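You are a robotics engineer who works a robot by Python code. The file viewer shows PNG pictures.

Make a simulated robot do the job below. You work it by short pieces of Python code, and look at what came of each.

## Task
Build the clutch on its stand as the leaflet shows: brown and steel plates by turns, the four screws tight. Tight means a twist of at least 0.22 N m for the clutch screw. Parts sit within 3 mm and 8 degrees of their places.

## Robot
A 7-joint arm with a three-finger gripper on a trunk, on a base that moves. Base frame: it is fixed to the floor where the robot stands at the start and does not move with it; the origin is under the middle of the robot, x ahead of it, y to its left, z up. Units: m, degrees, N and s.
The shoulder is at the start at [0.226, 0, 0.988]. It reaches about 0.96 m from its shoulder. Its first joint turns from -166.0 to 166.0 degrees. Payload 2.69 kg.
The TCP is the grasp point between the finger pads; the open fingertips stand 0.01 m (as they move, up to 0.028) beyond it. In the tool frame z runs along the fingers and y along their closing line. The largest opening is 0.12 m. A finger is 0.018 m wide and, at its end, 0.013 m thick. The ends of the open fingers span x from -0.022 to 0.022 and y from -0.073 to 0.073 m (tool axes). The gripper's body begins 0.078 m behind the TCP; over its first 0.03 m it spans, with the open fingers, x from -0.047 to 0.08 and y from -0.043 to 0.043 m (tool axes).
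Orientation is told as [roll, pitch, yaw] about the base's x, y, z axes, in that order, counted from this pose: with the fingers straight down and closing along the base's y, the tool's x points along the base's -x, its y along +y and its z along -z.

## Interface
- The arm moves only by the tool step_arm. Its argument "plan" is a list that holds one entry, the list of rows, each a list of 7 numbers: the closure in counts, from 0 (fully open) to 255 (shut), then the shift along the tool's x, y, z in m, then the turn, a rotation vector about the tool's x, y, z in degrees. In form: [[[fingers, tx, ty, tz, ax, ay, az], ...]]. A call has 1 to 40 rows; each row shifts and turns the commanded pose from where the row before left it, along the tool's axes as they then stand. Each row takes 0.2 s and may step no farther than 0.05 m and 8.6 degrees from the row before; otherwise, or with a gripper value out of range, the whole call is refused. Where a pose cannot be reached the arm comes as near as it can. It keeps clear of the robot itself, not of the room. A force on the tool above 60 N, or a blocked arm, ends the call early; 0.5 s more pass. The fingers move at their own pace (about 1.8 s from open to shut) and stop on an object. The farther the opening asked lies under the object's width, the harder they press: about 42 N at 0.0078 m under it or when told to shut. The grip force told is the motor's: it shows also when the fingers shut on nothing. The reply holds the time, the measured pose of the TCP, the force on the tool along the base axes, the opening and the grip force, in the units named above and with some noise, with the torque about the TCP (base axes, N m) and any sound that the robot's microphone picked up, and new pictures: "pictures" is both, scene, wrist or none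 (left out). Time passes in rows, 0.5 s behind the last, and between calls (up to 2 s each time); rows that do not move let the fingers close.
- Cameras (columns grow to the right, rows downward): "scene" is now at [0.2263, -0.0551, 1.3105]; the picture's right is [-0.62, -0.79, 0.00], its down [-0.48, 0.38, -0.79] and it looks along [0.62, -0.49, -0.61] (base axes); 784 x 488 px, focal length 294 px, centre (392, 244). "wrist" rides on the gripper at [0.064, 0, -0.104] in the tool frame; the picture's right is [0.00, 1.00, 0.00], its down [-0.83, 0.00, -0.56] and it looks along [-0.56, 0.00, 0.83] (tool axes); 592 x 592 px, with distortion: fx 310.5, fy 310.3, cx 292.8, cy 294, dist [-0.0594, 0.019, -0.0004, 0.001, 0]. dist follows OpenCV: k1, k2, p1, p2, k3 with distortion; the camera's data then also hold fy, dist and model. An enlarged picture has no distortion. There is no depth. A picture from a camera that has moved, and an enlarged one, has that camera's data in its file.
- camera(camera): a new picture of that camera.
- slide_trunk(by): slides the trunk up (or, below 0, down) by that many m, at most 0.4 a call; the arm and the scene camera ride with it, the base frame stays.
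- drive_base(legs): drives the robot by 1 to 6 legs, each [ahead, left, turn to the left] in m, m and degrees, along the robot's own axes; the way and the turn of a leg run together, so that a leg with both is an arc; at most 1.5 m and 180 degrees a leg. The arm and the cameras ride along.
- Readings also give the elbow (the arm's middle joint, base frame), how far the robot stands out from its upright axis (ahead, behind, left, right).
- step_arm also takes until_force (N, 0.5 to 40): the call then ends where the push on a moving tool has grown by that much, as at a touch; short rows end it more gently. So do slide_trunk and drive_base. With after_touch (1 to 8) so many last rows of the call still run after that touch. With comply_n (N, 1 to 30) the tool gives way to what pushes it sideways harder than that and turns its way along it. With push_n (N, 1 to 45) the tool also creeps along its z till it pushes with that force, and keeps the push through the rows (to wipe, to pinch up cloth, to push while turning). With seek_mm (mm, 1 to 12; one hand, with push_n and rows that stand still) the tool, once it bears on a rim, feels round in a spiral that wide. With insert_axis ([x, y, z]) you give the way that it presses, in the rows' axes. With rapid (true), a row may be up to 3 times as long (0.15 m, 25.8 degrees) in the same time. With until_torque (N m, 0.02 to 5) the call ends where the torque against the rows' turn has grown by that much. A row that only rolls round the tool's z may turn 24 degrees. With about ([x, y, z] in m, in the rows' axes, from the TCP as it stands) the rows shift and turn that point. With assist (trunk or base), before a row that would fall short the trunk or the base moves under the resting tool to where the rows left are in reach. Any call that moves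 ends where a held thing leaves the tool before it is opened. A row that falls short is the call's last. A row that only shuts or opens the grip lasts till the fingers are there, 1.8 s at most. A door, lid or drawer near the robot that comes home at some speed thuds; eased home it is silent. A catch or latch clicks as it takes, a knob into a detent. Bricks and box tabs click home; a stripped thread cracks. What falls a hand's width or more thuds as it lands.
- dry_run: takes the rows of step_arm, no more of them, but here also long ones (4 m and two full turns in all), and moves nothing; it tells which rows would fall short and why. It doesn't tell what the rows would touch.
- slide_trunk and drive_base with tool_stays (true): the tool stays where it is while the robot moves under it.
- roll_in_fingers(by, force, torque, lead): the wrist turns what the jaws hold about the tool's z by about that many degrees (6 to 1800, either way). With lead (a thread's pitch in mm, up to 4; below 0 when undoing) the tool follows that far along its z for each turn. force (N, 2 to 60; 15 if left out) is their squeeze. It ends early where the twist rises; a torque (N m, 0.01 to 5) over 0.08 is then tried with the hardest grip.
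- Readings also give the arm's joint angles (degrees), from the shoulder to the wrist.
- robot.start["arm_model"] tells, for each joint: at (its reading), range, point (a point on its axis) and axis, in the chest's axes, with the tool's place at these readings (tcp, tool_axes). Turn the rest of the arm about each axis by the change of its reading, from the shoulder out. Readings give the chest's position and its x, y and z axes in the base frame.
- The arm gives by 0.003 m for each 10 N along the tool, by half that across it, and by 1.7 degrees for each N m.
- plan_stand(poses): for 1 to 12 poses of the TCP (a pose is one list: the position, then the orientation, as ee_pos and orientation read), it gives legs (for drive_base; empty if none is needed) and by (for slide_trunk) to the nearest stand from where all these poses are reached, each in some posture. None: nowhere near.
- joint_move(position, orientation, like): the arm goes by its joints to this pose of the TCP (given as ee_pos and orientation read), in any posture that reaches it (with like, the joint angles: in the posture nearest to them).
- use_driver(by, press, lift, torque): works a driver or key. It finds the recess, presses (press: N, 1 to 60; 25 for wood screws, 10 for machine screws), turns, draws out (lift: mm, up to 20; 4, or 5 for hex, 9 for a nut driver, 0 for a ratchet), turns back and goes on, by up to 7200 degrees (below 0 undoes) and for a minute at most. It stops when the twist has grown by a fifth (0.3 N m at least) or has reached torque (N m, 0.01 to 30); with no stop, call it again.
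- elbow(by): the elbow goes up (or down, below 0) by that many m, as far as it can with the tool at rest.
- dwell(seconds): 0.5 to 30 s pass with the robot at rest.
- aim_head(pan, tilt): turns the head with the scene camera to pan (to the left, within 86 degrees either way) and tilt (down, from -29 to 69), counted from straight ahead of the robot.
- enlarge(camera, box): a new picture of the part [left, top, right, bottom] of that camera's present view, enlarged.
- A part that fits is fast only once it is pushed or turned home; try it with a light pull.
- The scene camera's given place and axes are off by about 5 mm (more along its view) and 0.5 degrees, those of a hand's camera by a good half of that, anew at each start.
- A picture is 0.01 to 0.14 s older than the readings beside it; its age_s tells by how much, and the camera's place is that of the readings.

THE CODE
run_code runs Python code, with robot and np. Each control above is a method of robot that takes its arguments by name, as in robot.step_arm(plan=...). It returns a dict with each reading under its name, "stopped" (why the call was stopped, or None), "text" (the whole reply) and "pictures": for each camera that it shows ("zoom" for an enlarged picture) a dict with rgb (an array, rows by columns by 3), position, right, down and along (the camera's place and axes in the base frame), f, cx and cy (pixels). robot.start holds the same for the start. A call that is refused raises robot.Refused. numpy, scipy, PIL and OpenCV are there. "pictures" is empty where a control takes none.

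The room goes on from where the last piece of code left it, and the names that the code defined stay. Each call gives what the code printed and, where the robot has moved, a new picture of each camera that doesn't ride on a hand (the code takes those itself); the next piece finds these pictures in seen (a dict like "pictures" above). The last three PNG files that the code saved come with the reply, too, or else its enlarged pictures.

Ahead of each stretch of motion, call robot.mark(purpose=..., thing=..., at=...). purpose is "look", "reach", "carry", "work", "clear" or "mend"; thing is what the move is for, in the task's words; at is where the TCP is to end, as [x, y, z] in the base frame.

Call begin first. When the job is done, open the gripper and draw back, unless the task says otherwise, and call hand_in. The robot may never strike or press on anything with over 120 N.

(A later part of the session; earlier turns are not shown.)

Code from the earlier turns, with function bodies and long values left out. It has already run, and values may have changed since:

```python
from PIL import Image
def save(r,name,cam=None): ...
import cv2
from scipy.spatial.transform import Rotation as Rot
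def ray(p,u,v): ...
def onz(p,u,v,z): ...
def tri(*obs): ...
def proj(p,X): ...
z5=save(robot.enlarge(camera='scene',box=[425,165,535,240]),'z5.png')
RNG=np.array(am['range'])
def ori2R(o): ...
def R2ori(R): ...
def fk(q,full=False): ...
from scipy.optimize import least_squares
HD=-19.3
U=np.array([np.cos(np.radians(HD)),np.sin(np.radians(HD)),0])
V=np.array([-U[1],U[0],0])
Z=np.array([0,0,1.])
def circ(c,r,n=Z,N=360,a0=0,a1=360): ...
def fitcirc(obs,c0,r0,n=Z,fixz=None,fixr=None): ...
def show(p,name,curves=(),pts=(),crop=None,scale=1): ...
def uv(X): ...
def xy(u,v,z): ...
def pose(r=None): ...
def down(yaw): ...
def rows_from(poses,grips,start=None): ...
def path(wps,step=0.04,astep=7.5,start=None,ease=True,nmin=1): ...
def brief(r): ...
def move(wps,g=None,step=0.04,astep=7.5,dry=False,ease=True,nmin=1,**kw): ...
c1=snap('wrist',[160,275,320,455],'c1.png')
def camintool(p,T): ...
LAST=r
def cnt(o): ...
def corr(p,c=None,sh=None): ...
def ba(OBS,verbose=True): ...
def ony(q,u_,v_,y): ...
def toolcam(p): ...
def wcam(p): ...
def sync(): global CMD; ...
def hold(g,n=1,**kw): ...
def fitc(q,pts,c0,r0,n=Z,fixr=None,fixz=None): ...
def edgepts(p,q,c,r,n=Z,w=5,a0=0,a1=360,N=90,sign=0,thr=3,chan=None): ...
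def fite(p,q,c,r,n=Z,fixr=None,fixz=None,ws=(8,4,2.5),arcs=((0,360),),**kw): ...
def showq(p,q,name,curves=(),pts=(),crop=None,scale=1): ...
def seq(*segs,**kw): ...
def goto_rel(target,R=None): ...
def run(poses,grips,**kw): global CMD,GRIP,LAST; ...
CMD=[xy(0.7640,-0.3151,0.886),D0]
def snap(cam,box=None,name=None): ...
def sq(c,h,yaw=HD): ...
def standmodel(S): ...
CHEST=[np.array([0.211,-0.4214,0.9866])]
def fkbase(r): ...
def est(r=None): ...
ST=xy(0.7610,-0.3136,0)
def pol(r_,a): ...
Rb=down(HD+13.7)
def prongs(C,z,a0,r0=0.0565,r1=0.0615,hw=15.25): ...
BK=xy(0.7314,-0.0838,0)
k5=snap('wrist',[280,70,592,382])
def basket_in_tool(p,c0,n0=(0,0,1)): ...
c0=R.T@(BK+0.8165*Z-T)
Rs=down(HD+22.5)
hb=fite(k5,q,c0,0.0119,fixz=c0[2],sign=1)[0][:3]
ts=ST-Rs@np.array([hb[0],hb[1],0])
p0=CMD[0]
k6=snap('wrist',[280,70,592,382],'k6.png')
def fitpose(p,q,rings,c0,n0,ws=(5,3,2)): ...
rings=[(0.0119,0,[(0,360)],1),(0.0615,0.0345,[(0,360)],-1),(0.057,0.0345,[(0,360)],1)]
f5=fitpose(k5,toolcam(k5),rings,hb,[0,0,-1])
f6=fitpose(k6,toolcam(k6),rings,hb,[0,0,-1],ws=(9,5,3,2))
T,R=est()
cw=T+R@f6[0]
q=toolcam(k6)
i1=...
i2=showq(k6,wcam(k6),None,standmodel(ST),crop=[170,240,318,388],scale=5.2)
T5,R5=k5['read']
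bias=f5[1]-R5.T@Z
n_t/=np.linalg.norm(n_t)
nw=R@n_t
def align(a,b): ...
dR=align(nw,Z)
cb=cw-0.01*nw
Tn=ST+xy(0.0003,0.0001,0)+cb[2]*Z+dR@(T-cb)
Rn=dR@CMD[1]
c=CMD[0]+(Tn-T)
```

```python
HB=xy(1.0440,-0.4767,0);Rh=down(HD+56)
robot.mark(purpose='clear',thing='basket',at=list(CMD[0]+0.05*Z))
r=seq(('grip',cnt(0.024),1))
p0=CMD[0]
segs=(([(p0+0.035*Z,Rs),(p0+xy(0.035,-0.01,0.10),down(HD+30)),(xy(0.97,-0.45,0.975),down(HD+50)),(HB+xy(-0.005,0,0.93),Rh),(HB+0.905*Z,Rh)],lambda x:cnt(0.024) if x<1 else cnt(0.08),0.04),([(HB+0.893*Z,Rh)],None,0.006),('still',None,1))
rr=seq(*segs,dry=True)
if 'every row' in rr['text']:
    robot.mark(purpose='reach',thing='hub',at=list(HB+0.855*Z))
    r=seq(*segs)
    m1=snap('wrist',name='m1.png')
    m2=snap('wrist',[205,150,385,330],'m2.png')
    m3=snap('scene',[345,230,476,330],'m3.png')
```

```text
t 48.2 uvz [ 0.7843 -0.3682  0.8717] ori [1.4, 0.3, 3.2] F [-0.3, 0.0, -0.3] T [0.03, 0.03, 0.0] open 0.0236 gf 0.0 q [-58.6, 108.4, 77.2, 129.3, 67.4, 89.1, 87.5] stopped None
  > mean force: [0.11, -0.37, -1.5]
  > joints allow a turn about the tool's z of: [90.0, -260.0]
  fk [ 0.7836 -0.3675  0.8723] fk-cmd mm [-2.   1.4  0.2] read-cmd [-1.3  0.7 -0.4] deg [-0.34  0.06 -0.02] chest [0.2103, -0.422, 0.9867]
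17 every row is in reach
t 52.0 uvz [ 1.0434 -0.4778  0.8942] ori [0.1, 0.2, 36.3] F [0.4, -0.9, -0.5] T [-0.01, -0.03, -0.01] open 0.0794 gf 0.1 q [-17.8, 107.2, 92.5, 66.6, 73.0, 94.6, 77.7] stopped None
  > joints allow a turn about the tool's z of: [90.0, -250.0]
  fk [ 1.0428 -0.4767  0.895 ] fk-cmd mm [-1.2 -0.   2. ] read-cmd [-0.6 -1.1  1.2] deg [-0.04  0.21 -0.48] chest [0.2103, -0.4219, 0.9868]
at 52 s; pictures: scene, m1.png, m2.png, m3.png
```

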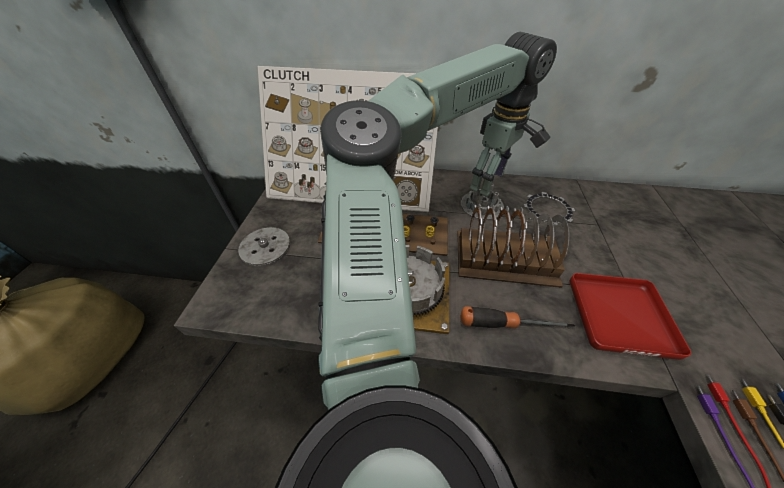

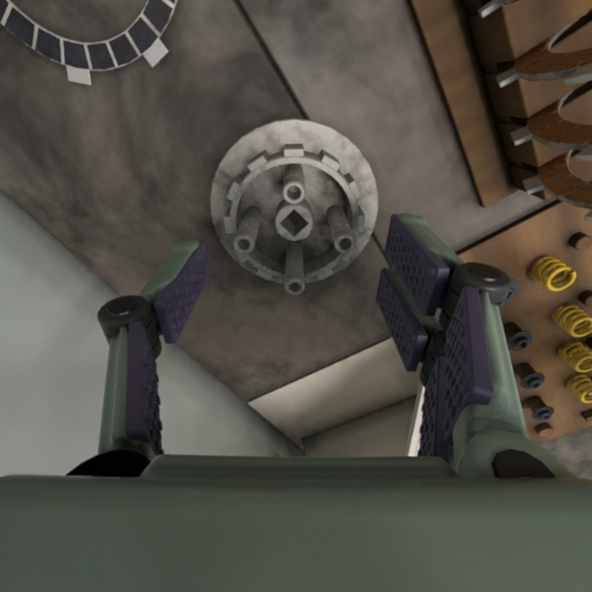

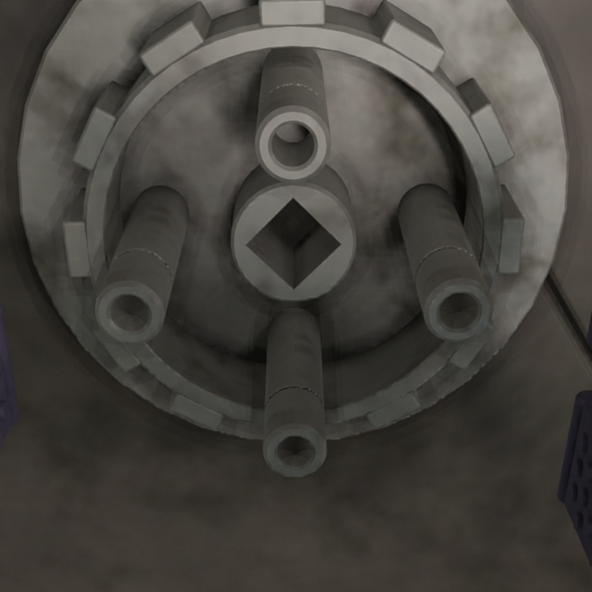

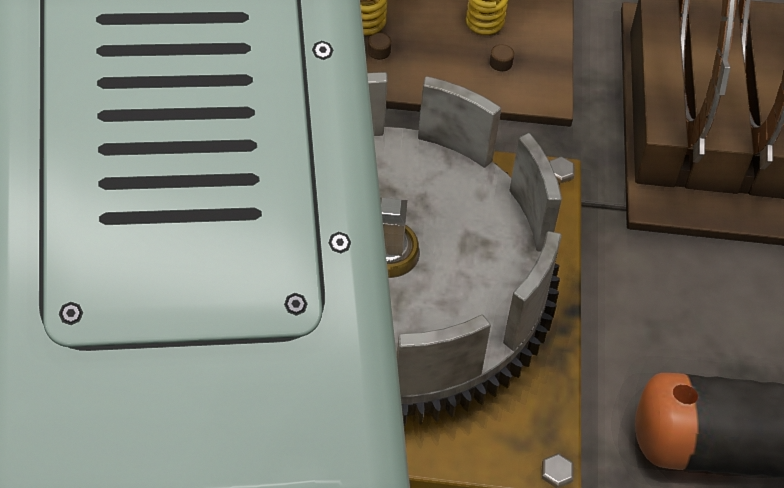

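```python
m4=snap('wrist',[200,105,390,295])
q=wcam(m2)
PP=[]
for a in [(292,144),(130,312),(295,451),(457,311)]:
    c0=onz(q,*a,0.854);x=fite(m2,q,c0,0.0035,fixz=0.854,ws=(4,3,2),sign=1);PP.append(x[0][:3]);print(uv(x[0][:3]),x[0][3],x[1:])
PP=np.array(PP);Ch=PP.mean(0);print('centre',uv(Ch))
for p_ in PP:
    d_=uv(p_-Ch);print(np.hypot(*d_[:2]),np.degrees(np.arctan2(d_[1],d_[0])))
print('outer',fite(m2,q,PP[0],0.0055,fixz=0.854,ws=(3,2),sign=-1))
def zfor(q,a,C):
    o,d=ray(q,*a);t=((C-o)[:2]@d[:2])/(d[:2]@d[:2]);return o+t*d
B_=zfor(q,(293,244),Ch);print('boss top',uv(B_),[np.round(uv(onz(q,*a,B_[2])-B_),4) for a in [(293,198),(340,244),(293,288),(246,245)]])
xr=fite(m2,q,Ch*np.array([1,1,0])+0.826*Z,0.0365,fixz=0.826,ws=(8,5,3),arcs=((150,330),),sign=1);print('ring in',xr,uv(xr[0][:3]))
q4=wcam(m4);xf=fite(m4,q4,Ch*np.array([1,1,0])+0.8055*Z,0.054,fixz=0.8055,ws=(8,5,3),sign=-1);print('flange',xf,uv(xf[0][:3]))
for z_ in (0.824,0.826,0.828):
    print(z_,[ (round(np.linalg.norm((onz(q,*a,z_)-Ch)[:2]),4)) for a in [(293,0),(293,26),(293,47),(64,222),(67,276),(524,219),(519,271),(174,415),(221,432),(367,428),(417,409)]])
print([np.round(np.degrees(np.arctan2(*uv(onz(q,*a,0.826)-Ch)[1::-1])),1) for a in [(261,0),(324,0),(64,222),(67,276),(524,219),(519,271)]])
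```

```text
[ 1.0297 -0.4973  0.854 ] 0.003274348886452788 (0.051, 78)
[ 1.0658 -0.4898  0.854 ] 0.0031512539692321578 (0.052, 86)
[ 1.0587 -0.4537  0.854 ] 0.0031149297711583154 (0.048, 81)
[ 1.0227 -0.4606  0.854 ] 0.003530380728220482 (0.049, 88)
centre [ 1.0442 -0.4753  0.854 ]
0.02628387934540762 -123.46923729914111
0.026027453059482664 -33.872907696215236
0.026016132998692376 56.29842768791797
0.026136199705009792 145.54130356481122
outer (array([ 0.8074, -0.8098,  0.854 ,  0.0052]), 0.065, 74)
boss top [ 1.0442 -0.4753  0.8245] [array([-0.0048, -0.0071,  0.    ]), array([-0.0071,  0.0048,  0.    ]), array([0.0048, 0.0071, 0.    ]), array([ 0.0072, -0.0047,  0.    ])]
ring in (array([ 0.8285, -0.7936,  0.826 ,  0.0377]), 0.078, 24) [ 1.0442 -0.4752  0.826 ]
flange (array([ 0.8288, -0.7934,  0.8055,  0.0538]), 0.105, 86) [ 1.0445 -0.4749  0.8055]
0.824 [np.float64(0.0407), np.float64(0.0368), np.float64(0.0336), np.float64(0.0416), np.float64(0.0426), np.float64(0.042), np.float64(0.0424), np.float64(0.0436), np.float64(0.043), np.float64(0.0423), np.float64(0.0431)]
0.826 [np.float64(0.041), np.float64(0.0371), np.float64(0.034), np.float64(0.0412), np.float64(0.042), np.float64(0.0416), np.float64(0.0419), np.float64(0.0425), np.float64(0.0418), np.float64(0.0411), np.float64(0.042)]
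0.828 [np.float64(0.0413), np.float64(0.0375), np.float64(0.0344), np.float64(0.0409), np.float64(0.0415), np.float64(0.0412), np.float64(0.0413), np.float64(0.0414), np.float64(0.0406), np.float64(0.0399), np.float64(0.0409)]
[np.float64(-116.9), np.float64(-130.8), np.float64(-40.7), np.float64(-26.6), np.float64(153.1), np.float64(139.5)]
at 52 s; pictures: 126_zoom.png
```

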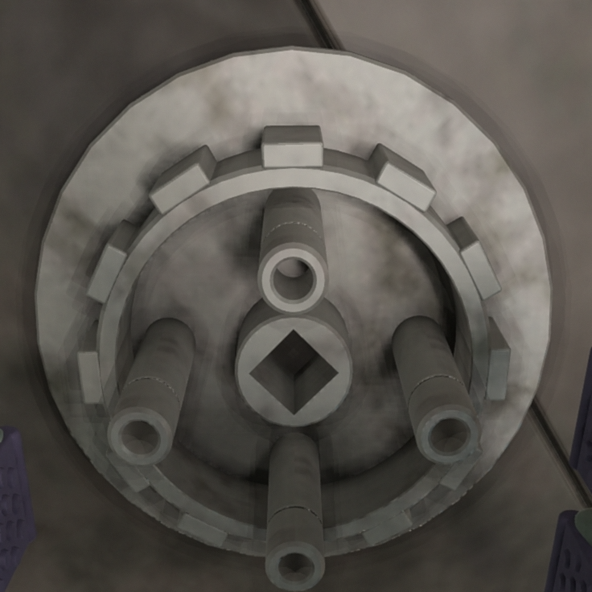

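```python
T,R=est();g=Ch*np.array([1,1,0])+0.8565*Z-R@np.array([0,0.001,0])
c=CMD[0]+(g-T)+0.001*Z
r=seq(([(c,down(HD+56.3))],cnt(0.073),0.01),('still',None,1),('grip',cnt(0.054),1),('still',None,1))
m5=snap('wrist',[190,160,410,380],'m5.png')
```

```text
t 54.5 uvz [ 1.0435 -0.4754  0.8563] ori [0.1, 0.2, 36.8] F [-0.6, 0.1, 0.4] T [0.09, 0.09, 0.0] open 0.0609 gf 40.9 q [-18.7, 104.5, 94.1, 69.0, 74.8, 91.5, 76.2] stopped None
  > mean force: [0.12, -0.17, 0.21]
  > joints allow a turn about the tool's z of: [90.0, -260.0]
  fk [ 1.0436 -0.4747  0.8572] fk-cmd mm [-2.6  1.   1.6] read-cmd [-2.7  0.3  0.7] deg [-0.03  0.21 -0.15] chest [0.2103, -0.4219, 0.9868]
at 55 s; pictures: scene, m5.png
```

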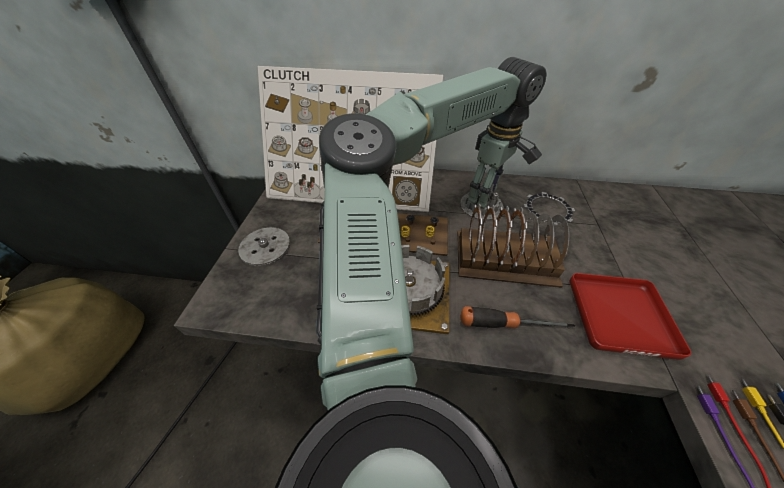

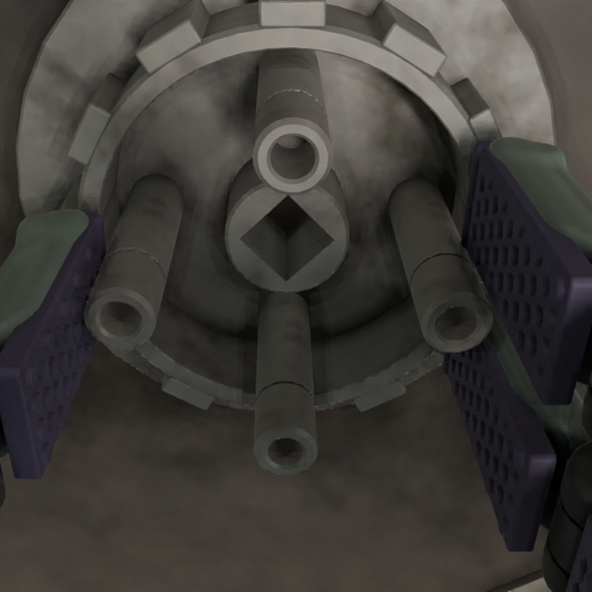

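```python
def hub_in_tool(p,px,zt):
    q=toolcam(p);PP=[]
    for a in px:
        c0=onz(q,*a,zt);x=fite(p,q,c0,0.0032,fixz=zt,ws=(4,3,2),sign=1);PP.append(x[0][:3])
    PP=np.array(PP);C=PP.mean(0)
    rad=np.linalg.norm(PP-C,axis=1);ang=np.degrees(np.arctan2((PP-C)[:,1],(PP-C)[:,0]))
    return C,rad,((ang+45)%90-45)
T,R=est();PX5=[(293,155),(121,318),(286,449),(456,321)]
hc,rad,ang=hub_in_tool(m5,PX5,T[2]-0.854);print(hc,rad,ang)
Rh2=down(HD+45+float(ang.mean()))
ts=ST-Rh2@np.array([hc[0],hc[1],0]);print(uv(ts))
p0=CMD[0];c=ts+xy(0.0013,-0.0008,0)
segs=(([(p0+0.05*Z,CMD[1]),(p0+xy(-0.03,0.025,0.135),down(HD+54)),(xy(0.90,-0.39,1.002),down(HD+50)),(c+xy(0.015,-0.008,0.965),Rh2),(c+0.945*Z,Rh2)],None,0.035),([(c+0.935*Z,Rh2)],None,0.004),('still',None,1))
rr=seq(*segs,dry=True)
if 'every row' in rr['text']:
    robot.mark(purpose='carry',thing='hub',at=list(ts+0.90*Z))
    r=seq(*segs)
    m6=snap('wrist',[190,160,410,380],'m6.png')
    m7=snap('wrist',name='m7.png')
    m8=snap('scene',[345,230,476,330],'m8.png')
```

```text
[-0.0003  0.0007  0.0031] [0.0262 0.026  0.0262 0.026 ] [0.4196 0.5059 0.3904 0.6442]
[ 0.7613 -0.3143  0.    ]
21 every row is in reach
t 58.8 uvz [ 0.7611 -0.3151  0.9353] ori [-0.1, 0.3, 26.1] F [-0.2, -0.8, -2.6] T [0.02, -0.02, -0.02] open 0.0609 gf 40.3 q [-69.5, 106.9, 64.3, 129.1, 60.4, 97.8, 71.2] stopped None
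  > joints allow a turn about the tool's z of: [110.0, -50.0]
  fk [ 0.7612 -0.3141  0.9366] fk-cmd mm [-1.3  1.   1.6] read-cmd [-1.4 -0.   0.3] deg [-0.18  0.1   0.04] chest [0.2119, -0.4225, 0.9847]
at 59 s; pictures: scene, m6.png, m7.png, m8.png
```

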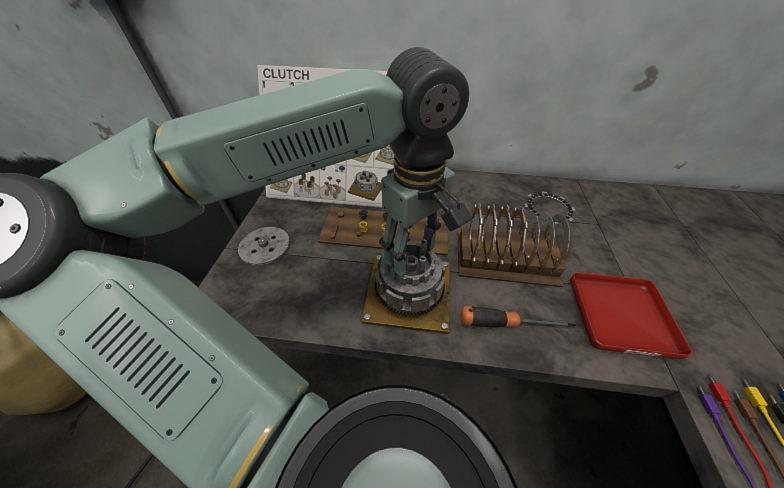

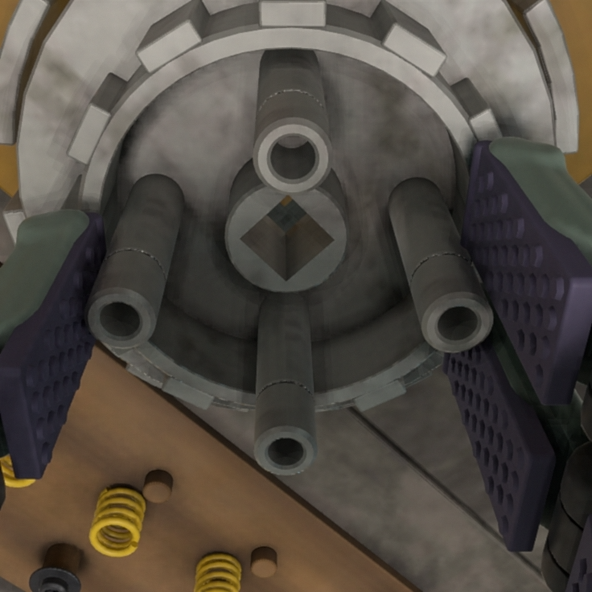

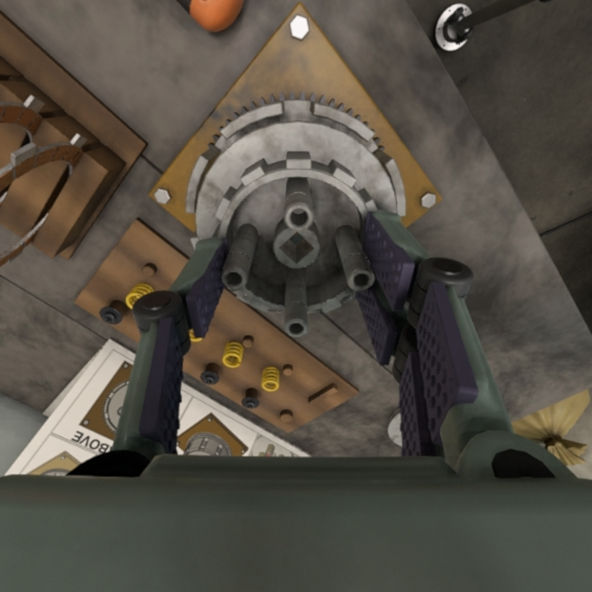

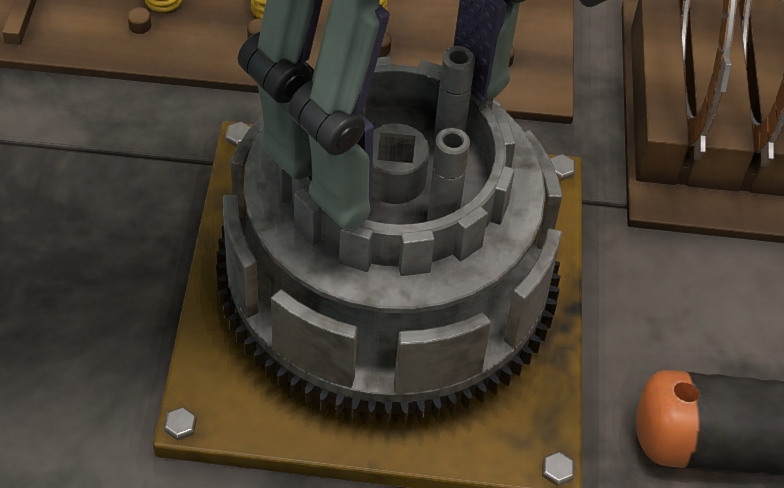

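```python
def blob(p,a,rad=60,thr=None):
    im=p['rgb'].astype(float);g_=im.min(2)
    y,x=np.mgrid[:g_.shape[0],:g_.shape[1]];m=(x-a[0])**2+(y-a[1])**2<rad**2
    t=thr or 0.5*(np.percentile(g_[m],90)+np.percentile(g_[m],20))
    mm=(m&(g_>t)).astype(np.uint8);n,l,st,ce=cv2.connectedComponentsWithStats(mm);k=1+st[1:,4].argmax()
    return ce[k]
BOLT={'NR':xy(0.6919,-0.3823,0.8157),'NL':xy(0.6922,-0.2440,0.8157),'FR':xy(0.8300,-0.3828,0.8157),'FL':xy(0.8302,-0.2444,0.8157)}
def boltcheck(names=('NR','NL','FR','FL')):
    q0=wcam(snap('wrist'));out=[];ims=[]
    for n in names:
        a=proj(q0,BOLT[n])[0];x0=int(np.clip(a[0]-50,0,492));y0=int(np.clip(a[1]-50,0,492))
        p=snap('wrist',[x0,y0,x0+100,y0+100]);q=wcam(p);a=proj(q,BOLT[n])[0]
        ims.append(showq(p,q,None,[circ(BOLT[n],0.005)],[BOLT[n]],crop=[int(np.clip(a[0]-100,0,392)),int(np.clip(a[1]-100,0,392)),int(np.clip(a[0]-100,0,392))+200,int(np.clip(a[1]-100,0,392))+200],scale=2))
        b=blob(p,a,rad=80);out.append(uv(onz(q,*b,0.8157)-BOLT[n])[:2]*1000)
    Image.fromarray(np.hstack(ims)).save('bolts.png');return np.array(out)
print(boltcheck(('NR','NL','FR')))
m9=snap('wrist',[175,80,425,330]);q=wcam(m9)
xr=fite(m9,q,ST+0.8745*Z,0.0615,fixr=0.0615,fixz=0.8745,ws=(4,3,2),arcs=((130,320),),sign=-1);print('basket rim',uv(xr[0][:3]),xr[1:])
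T,R=est();hc2,rad,ang=hub_in_tool(m6,PX5,hc[2]);print(hc2,ang,'hub bottom',uv(T+R@(hc2+np.array([0,0,0.052]))),'yaw',R2ori(R)[2]-HD-ang.mean())
_=showq(m9,q,'o.png',prongs(ST,0.8745,22.5,0.057)+standmodel(ST)[4:],scale=1.6)
```

```text
[[0.1846 0.2503]
 [0.1281 0.9434]
 [0.9329 0.3926]]
basket rim [ 0.7617 -0.3134  0.8745] (0.082, 33)
[-0.0003  0.0007  0.0031] [0.4726 0.4357 0.4943 0.6232] hub bottom [ 0.7608 -0.3137  0.8813] yaw 44.96999495713146
at 59 s; pictures: bolts.png, o.png
```

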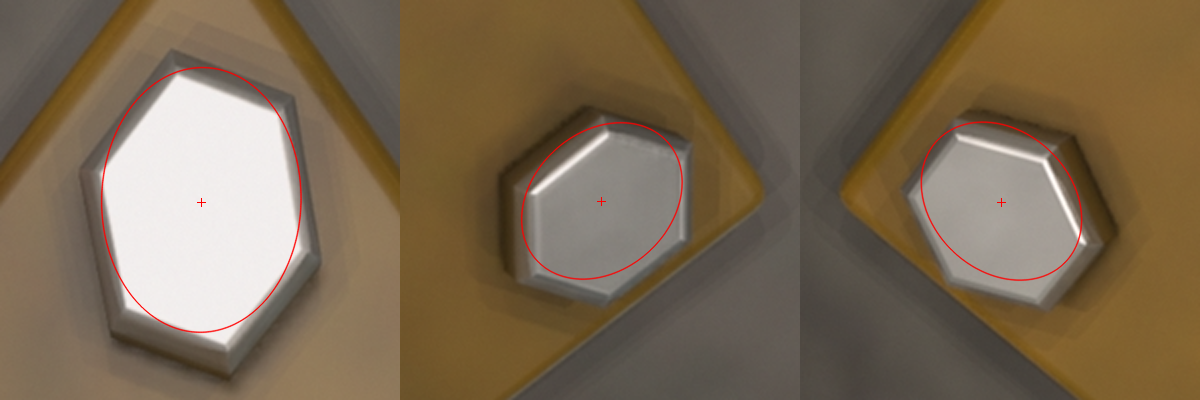

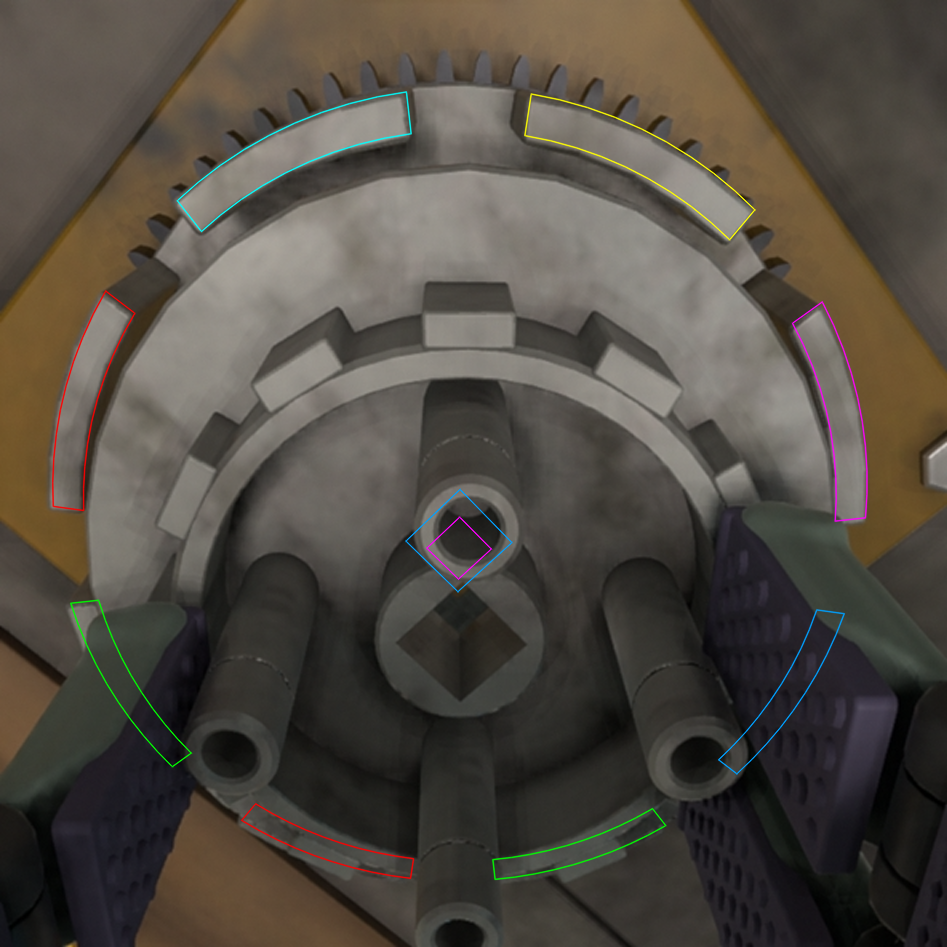

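```python
c=CMD[0]+xy(0.0006,0.0005,0)
r=seq(([(c-0.005*Z,CMD[1])],None,0.004),([(c-0.038*Z,CMD[1])],None,0.004),until_force=8)
m10=snap('wrist',[190,140,410,360],'m10.png')
m8=snap('scene',[345,230,476,330],'m8.png')
```

```text
t 62.1 uvz [ 0.7629 -0.3144  0.9014] ori [-0.1, 0.3, 26.1] F [-0.9, -2.6, -3.3] T [-0.11, 0.04, -0.01] open 0.0609 gf 40.3 q [-69.8, 104.4, 68.6, 131.9, 64.7, 95.2, 70.8] stopped stopped in row 13: the force on the tool changed by as much as was asked; the commanded pose now lies on the row's line, as far along as the tool got
  > joints allow a turn about the tool's z of: [110.0, -70.0]
  > stopped in row 13: the force on the tool changed by as much as was asked; the commanded pose now lies on the row's line, as far along as the tool got
  fk [ 0.7619 -0.313   0.902 ] fk-cmd mm [-1.3  1.7  0. ] read-cmd [-0.3  0.2 -0.6] deg [-0.38  0.22 -0.07] chest [0.2118, -0.4227, 0.9846]
at 62 s; pictures: scene, m10.png, m8.png
```

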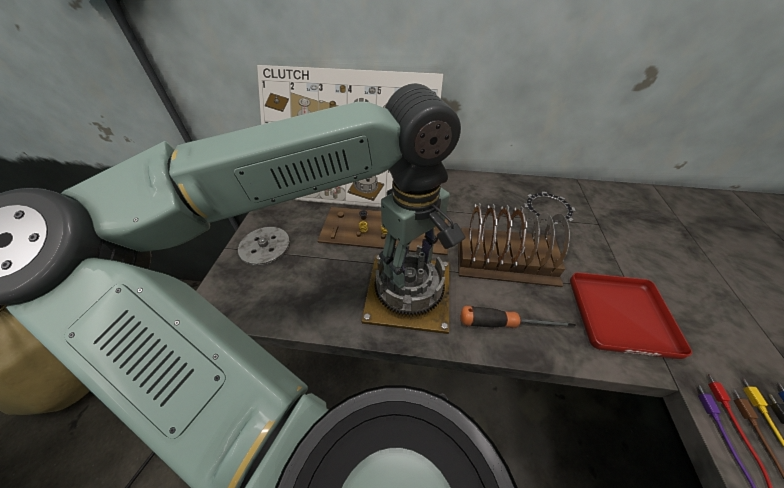

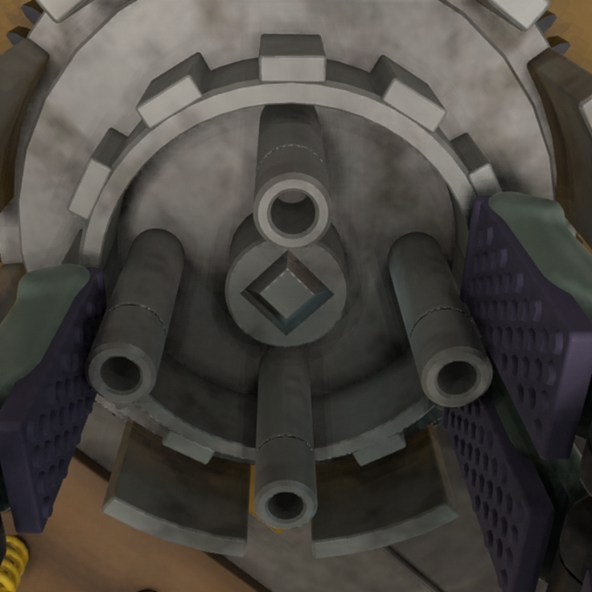

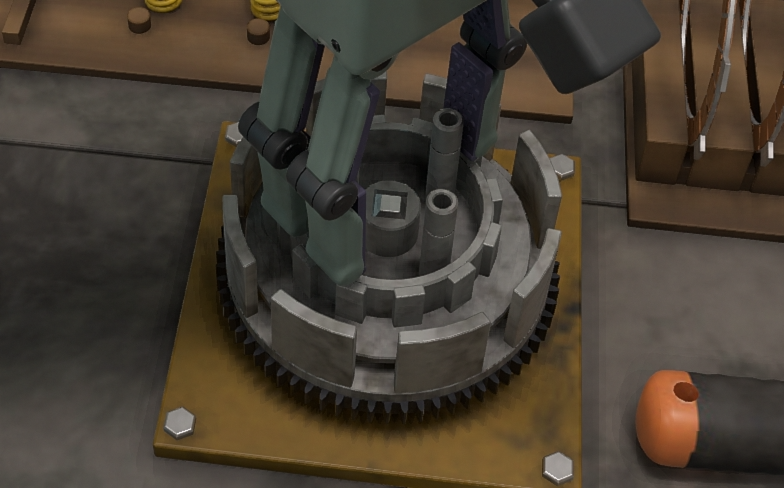

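```python
n1=snap('scene',[450,195,581,290],'n1.png')
Image.fromarray(cv2.resize(z5['rgb'][80:470,170:700],None,fx=2,fy=2,interpolation=cv2.INTER_CUBIC)).save('z5b.png')
Image.fromarray(cv2.resize(c1['rgb'][0:480,0:520],None,fx=2,fy=2,interpolation=cv2.INTER_CUBIC)).save('c1b.png')
print(n1['f'],n1['position'])
```

```text
1507.7 [ 0.3191 -0.4479  1.2919]
at 62 s; pictures: n1.png, z5b.png, c1b.png
```

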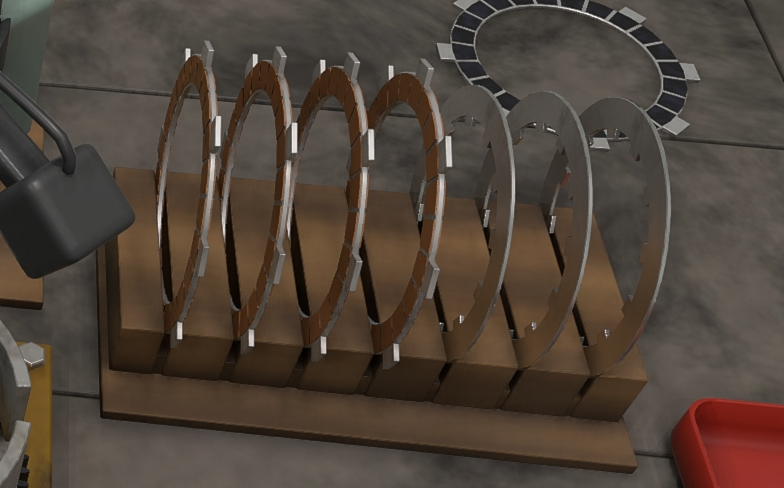

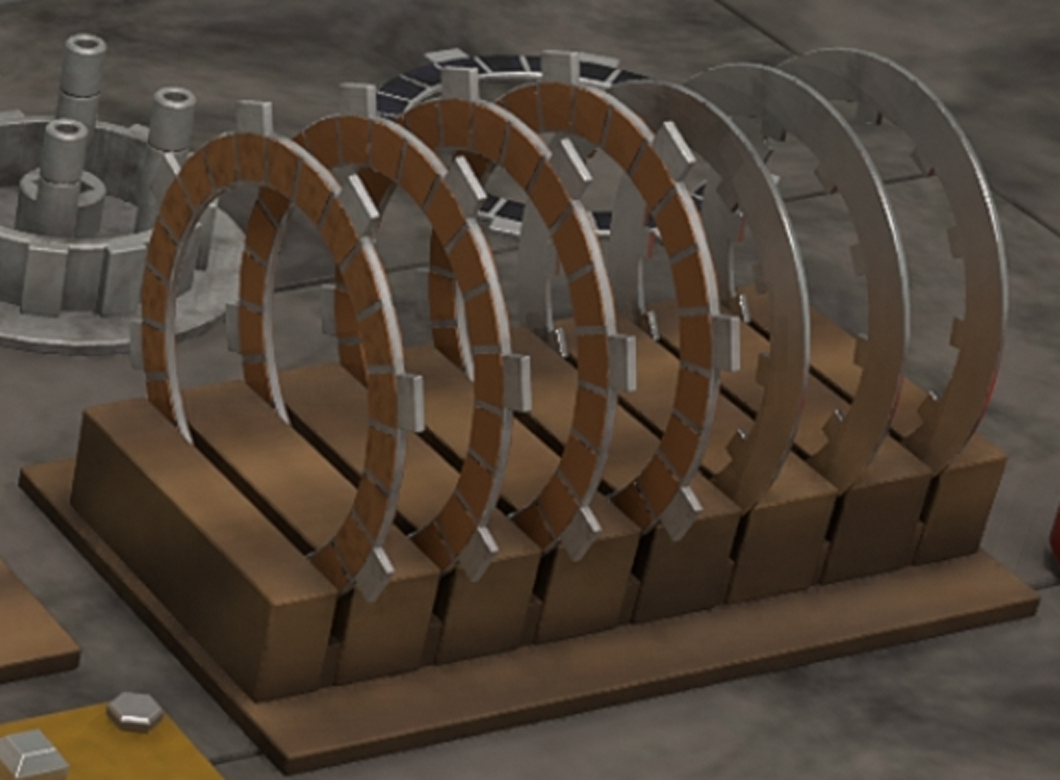

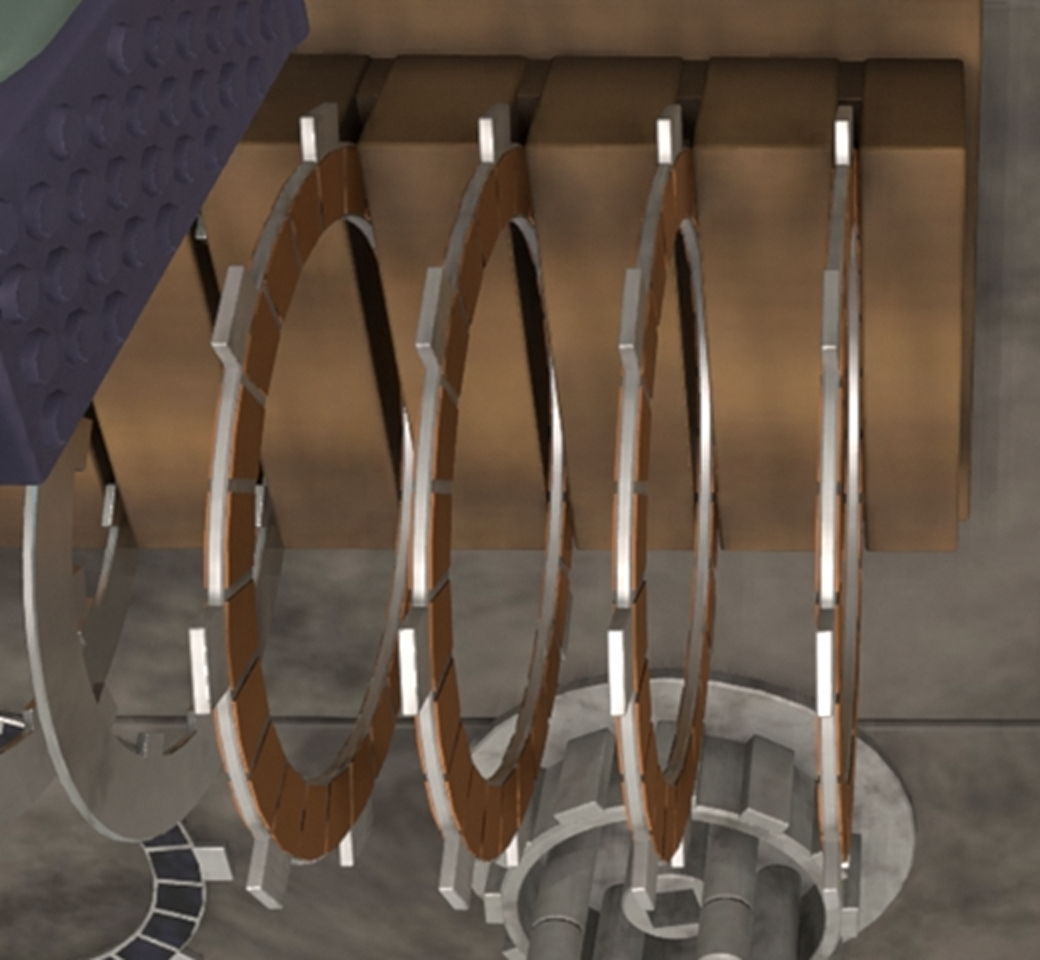

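```python
Qc,Qn,Qz=corr(c1),corr(n1),corr(z5)
tabs45=[((412,336),(218,131),(351,178.5)),((308,336),(294,138),(405,170)),((204,335),(371,145),(458,160)),((100,335),(448,151),(511,151.5))]
tabs0=[((415.5,155),(202,260),(379,281)),((316,154),(278,267),(432,271)),((216,154),(356,274),(485,261)),((114.5,153),(433,281),(537,251))]
for t45,t0 in zip(tabs45,tabs0):
    A_,ra=tri((Qc,*t45[0]),(Qn,*t45[1]),(Qz,*t45[2]));B_,rb=tri((Qc,*t0[0]),(Qn,*t0[1]),(Qz,*t0[2]))
    print(uv(A_),ra,uv(B_),rb)
print('block',uv(tri((Qn,120,328),(Qz,170+272/2,80+602/2),(Qc,482,75))[0]),uv(tri((Qn,647,379),(Qz,170+1005/2,80+455/2))[0]),uv(tri((Qn,115,168),(Qz,170+86/2,80+410/2),(Qc,479,275))[0]))
print('base',uv(tri((Qn,101,412),(Qz,170+286/2,80+760/2))[0]),uv(tri((Qn,637,466),(Qz,170+1036/2,80+600/2))[0]))
```

```text
[ 0.8521 -0.4335  0.9237] [0.0003, 0.0004, 0.0001] [ 0.8186 -0.4329  0.8918] [0.0005, 0.0007, 0.0003]
[ 0.8517 -0.46    0.9238] [0.0003, 0.0005, 0.0002] [ 0.8184 -0.4592  0.8919] [0.0004, 0.0005, 0.0001]
[ 0.8507 -0.4861  0.9246] [0.0004, 0.0004, 0.0001] [ 0.8182 -0.4857  0.8922] [0.0001, 0.0003, 0.0002]
[ 0.8496 -0.512   0.9255] [0.0003, 0.0006, 0.0004] [ 0.8178 -0.512   0.8926] [0.0003, 0.0004, 0.0002]
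block [ 0.8304 -0.4144  0.8368] [ 0.829  -0.6105  0.8379] [ 0.9183 -0.4147  0.8374]
base [ 0.809  -0.4105  0.8091] [ 0.8108 -0.6151  0.8072]
at 62 s; pictures: none, as the robot has not moved
```

```python
R90=down(HD+90)
def tilt(a,psi=0,side=1):
    """a>0: fingers point to the right (-V); a<0: to the left; psi turns the grip about V"""
    R=Rot.from_rotvec(U*np.radians(-a)).as_matrix()@R90
    return Rot.from_rotvec(V*np.radians(psi)).as_matrix()@R
print(uv(tilt(60)[:,2]),uv(tilt(60)[:,0]),uv(tilt(60)[:,1]),uv(tilt(-60,-15)[:,2]))
def ik(p,R,q0,chest=None,w=0.02):
    C=np.array(LAST['chest axes']).T;ch=CHEST[0] if chest is None else chest
    pc=C.T@(p-ch);Rc=C.T@R;mid=RNG.mean(1);half=(RNG[:,1]-RNG[:,0])/2
    def res(q):
        a,b=fk(q);return np.concatenate([(a-pc)*100,Rot.from_matrix(b@Rc.T).as_rotvec()*30,w*((q-mid)/half)**4*10])
    s=least_squares(res,np.clip(q0,RNG[:,0]+.1,RNG[:,1]-.1),bounds=(RNG[:,0],RNG[:,1]))
    return s.x,np.linalg.norm(s.fun[:6])
def dry_long(wps):
    rows=rows_from(wps,[0]*len(wps));return robot.dry_run(plan=[rows])['text']
PC=lambda v: xy(0.874,v,0.867)
up=(CMD[0]+0.06*Z,CMD[1])
for a in (60,70,75):
    R_=tilt(a);print('F',a,dry_long([up,(PC(-0.40)+0.12*Z,tilt(40)),(PC(-0.433)-0.03*R_[:,2],R_),(PC(-0.433)-0.008*R_[:,2],R_)]))
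for a,psi in ((45,0),(50,0),(55,0),(60,0),(60,-15),(50,-15)):
    R_=tilt(-a,psi);print('S',a,psi,dry_long([up,(ST+0.96*Z,tilt(-20)),(PC(-0.60)+0.13*Z,tilt(-40)),(PC(-0.591)-0.03*R_[:,2],R_),(PC(-0.591)-0.008*R_[:,2],R_)]))
    print('   ',ik(PC(-0.591)-0.008*R_[:,2],R_,np.array([10,115,30,60,20,105,0.])))
```

```text
[ 0.    -0.866 -0.5  ] [ 0.    -0.5    0.866] [-1. -0.  0.] [ 0.1294  0.866  -0.483 ]
F 60 every row is in reach
F 70 every row is in reach
F 75 every row is in reach
S 45 0 would fall short: row 3, 4 (row 3: joint 2, 6 at its end (1 is at the shoulder); short by 0.152 m and 10.0 degrees; another posture of the arm reaches the last pose; with assist the robot looks for a place from which the rows are in reach)
    (array([ 16.9503, 116.7538, 121.4762,  72.9733,  65.8851, 115.    ,  16.9653]), np.float64(0.00259570353508812))
S 50 0 would fall short: row 3, 4 (row 3: joint 2, 6 at its end (1 is at the shoulder); short by 0.152 m and 10.0 degrees; another posture of the arm reaches the last pose; with assist the robot looks for a place from which the rows are in reach)
    (array([ 22.771 , 118.4809, 131.0919,  70.1003,  62.1615, 115.    ,  19.923 ]), np.float64(0.0035911021615081104))
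S 55 0 would fall short: row 3, 4 (row 3: joint 2, 6 at its end (1 is at the shoulder); short by 0.152 m and 10.0 degrees; another posture of the arm reaches the last pose; with assist the robot looks for a place from which the rows are in reach)
    (array([ 29.1146, 119.4393, 141.5561,  67.2654,  58.224 , 115.    ,  23.3235]), np.float64(0.005461009424990235))
S 60 0 would fall short: row 3, 4, 5 (row 3: joint 2, 6 at its end (1 is at the shoulder); short by 0.152 m and 10.0 degrees; another posture of the arm reaches the last pose; with assist the robot looks for a place from which the rows are in reach)
    (array([ 32.3379, 119.6229, 147.    ,  67.3918,  57.1024, 115.    ,  24.4869]), np.float64(0.9315297858691709))
S 60 -15 would fall short: row 3, 4, 5 (row 3: joint 2, 6 at its end (1 is at the shoulder); short by 0.152 m and 10.0 degrees; another posture of the arm reaches the last pose; with assist the robot looks for a place from which the rows are in reach)
    (array([ 31.8334, 119.8585, 143.6134,  71.4093,  63.8887, 115.    ,   9.7789]), np.float64(0.004999787023314937))
S 50 -15 would fall short: row 3, 4 (row 3: joint 2, 6 at its end (1 is at the shoulder); short by 0.152 m and 10.0 degrees; another posture of the arm reaches the last pose; with assist the robot looks for a place from which the rows are in reach)
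    (array([ 19.5617, 118.045 , 123.9593,  78.4574,  72.4642, 115.    ,   4.2336]), np.float64(0.0025467226699143796))
at 62 s; pictures: scene
```

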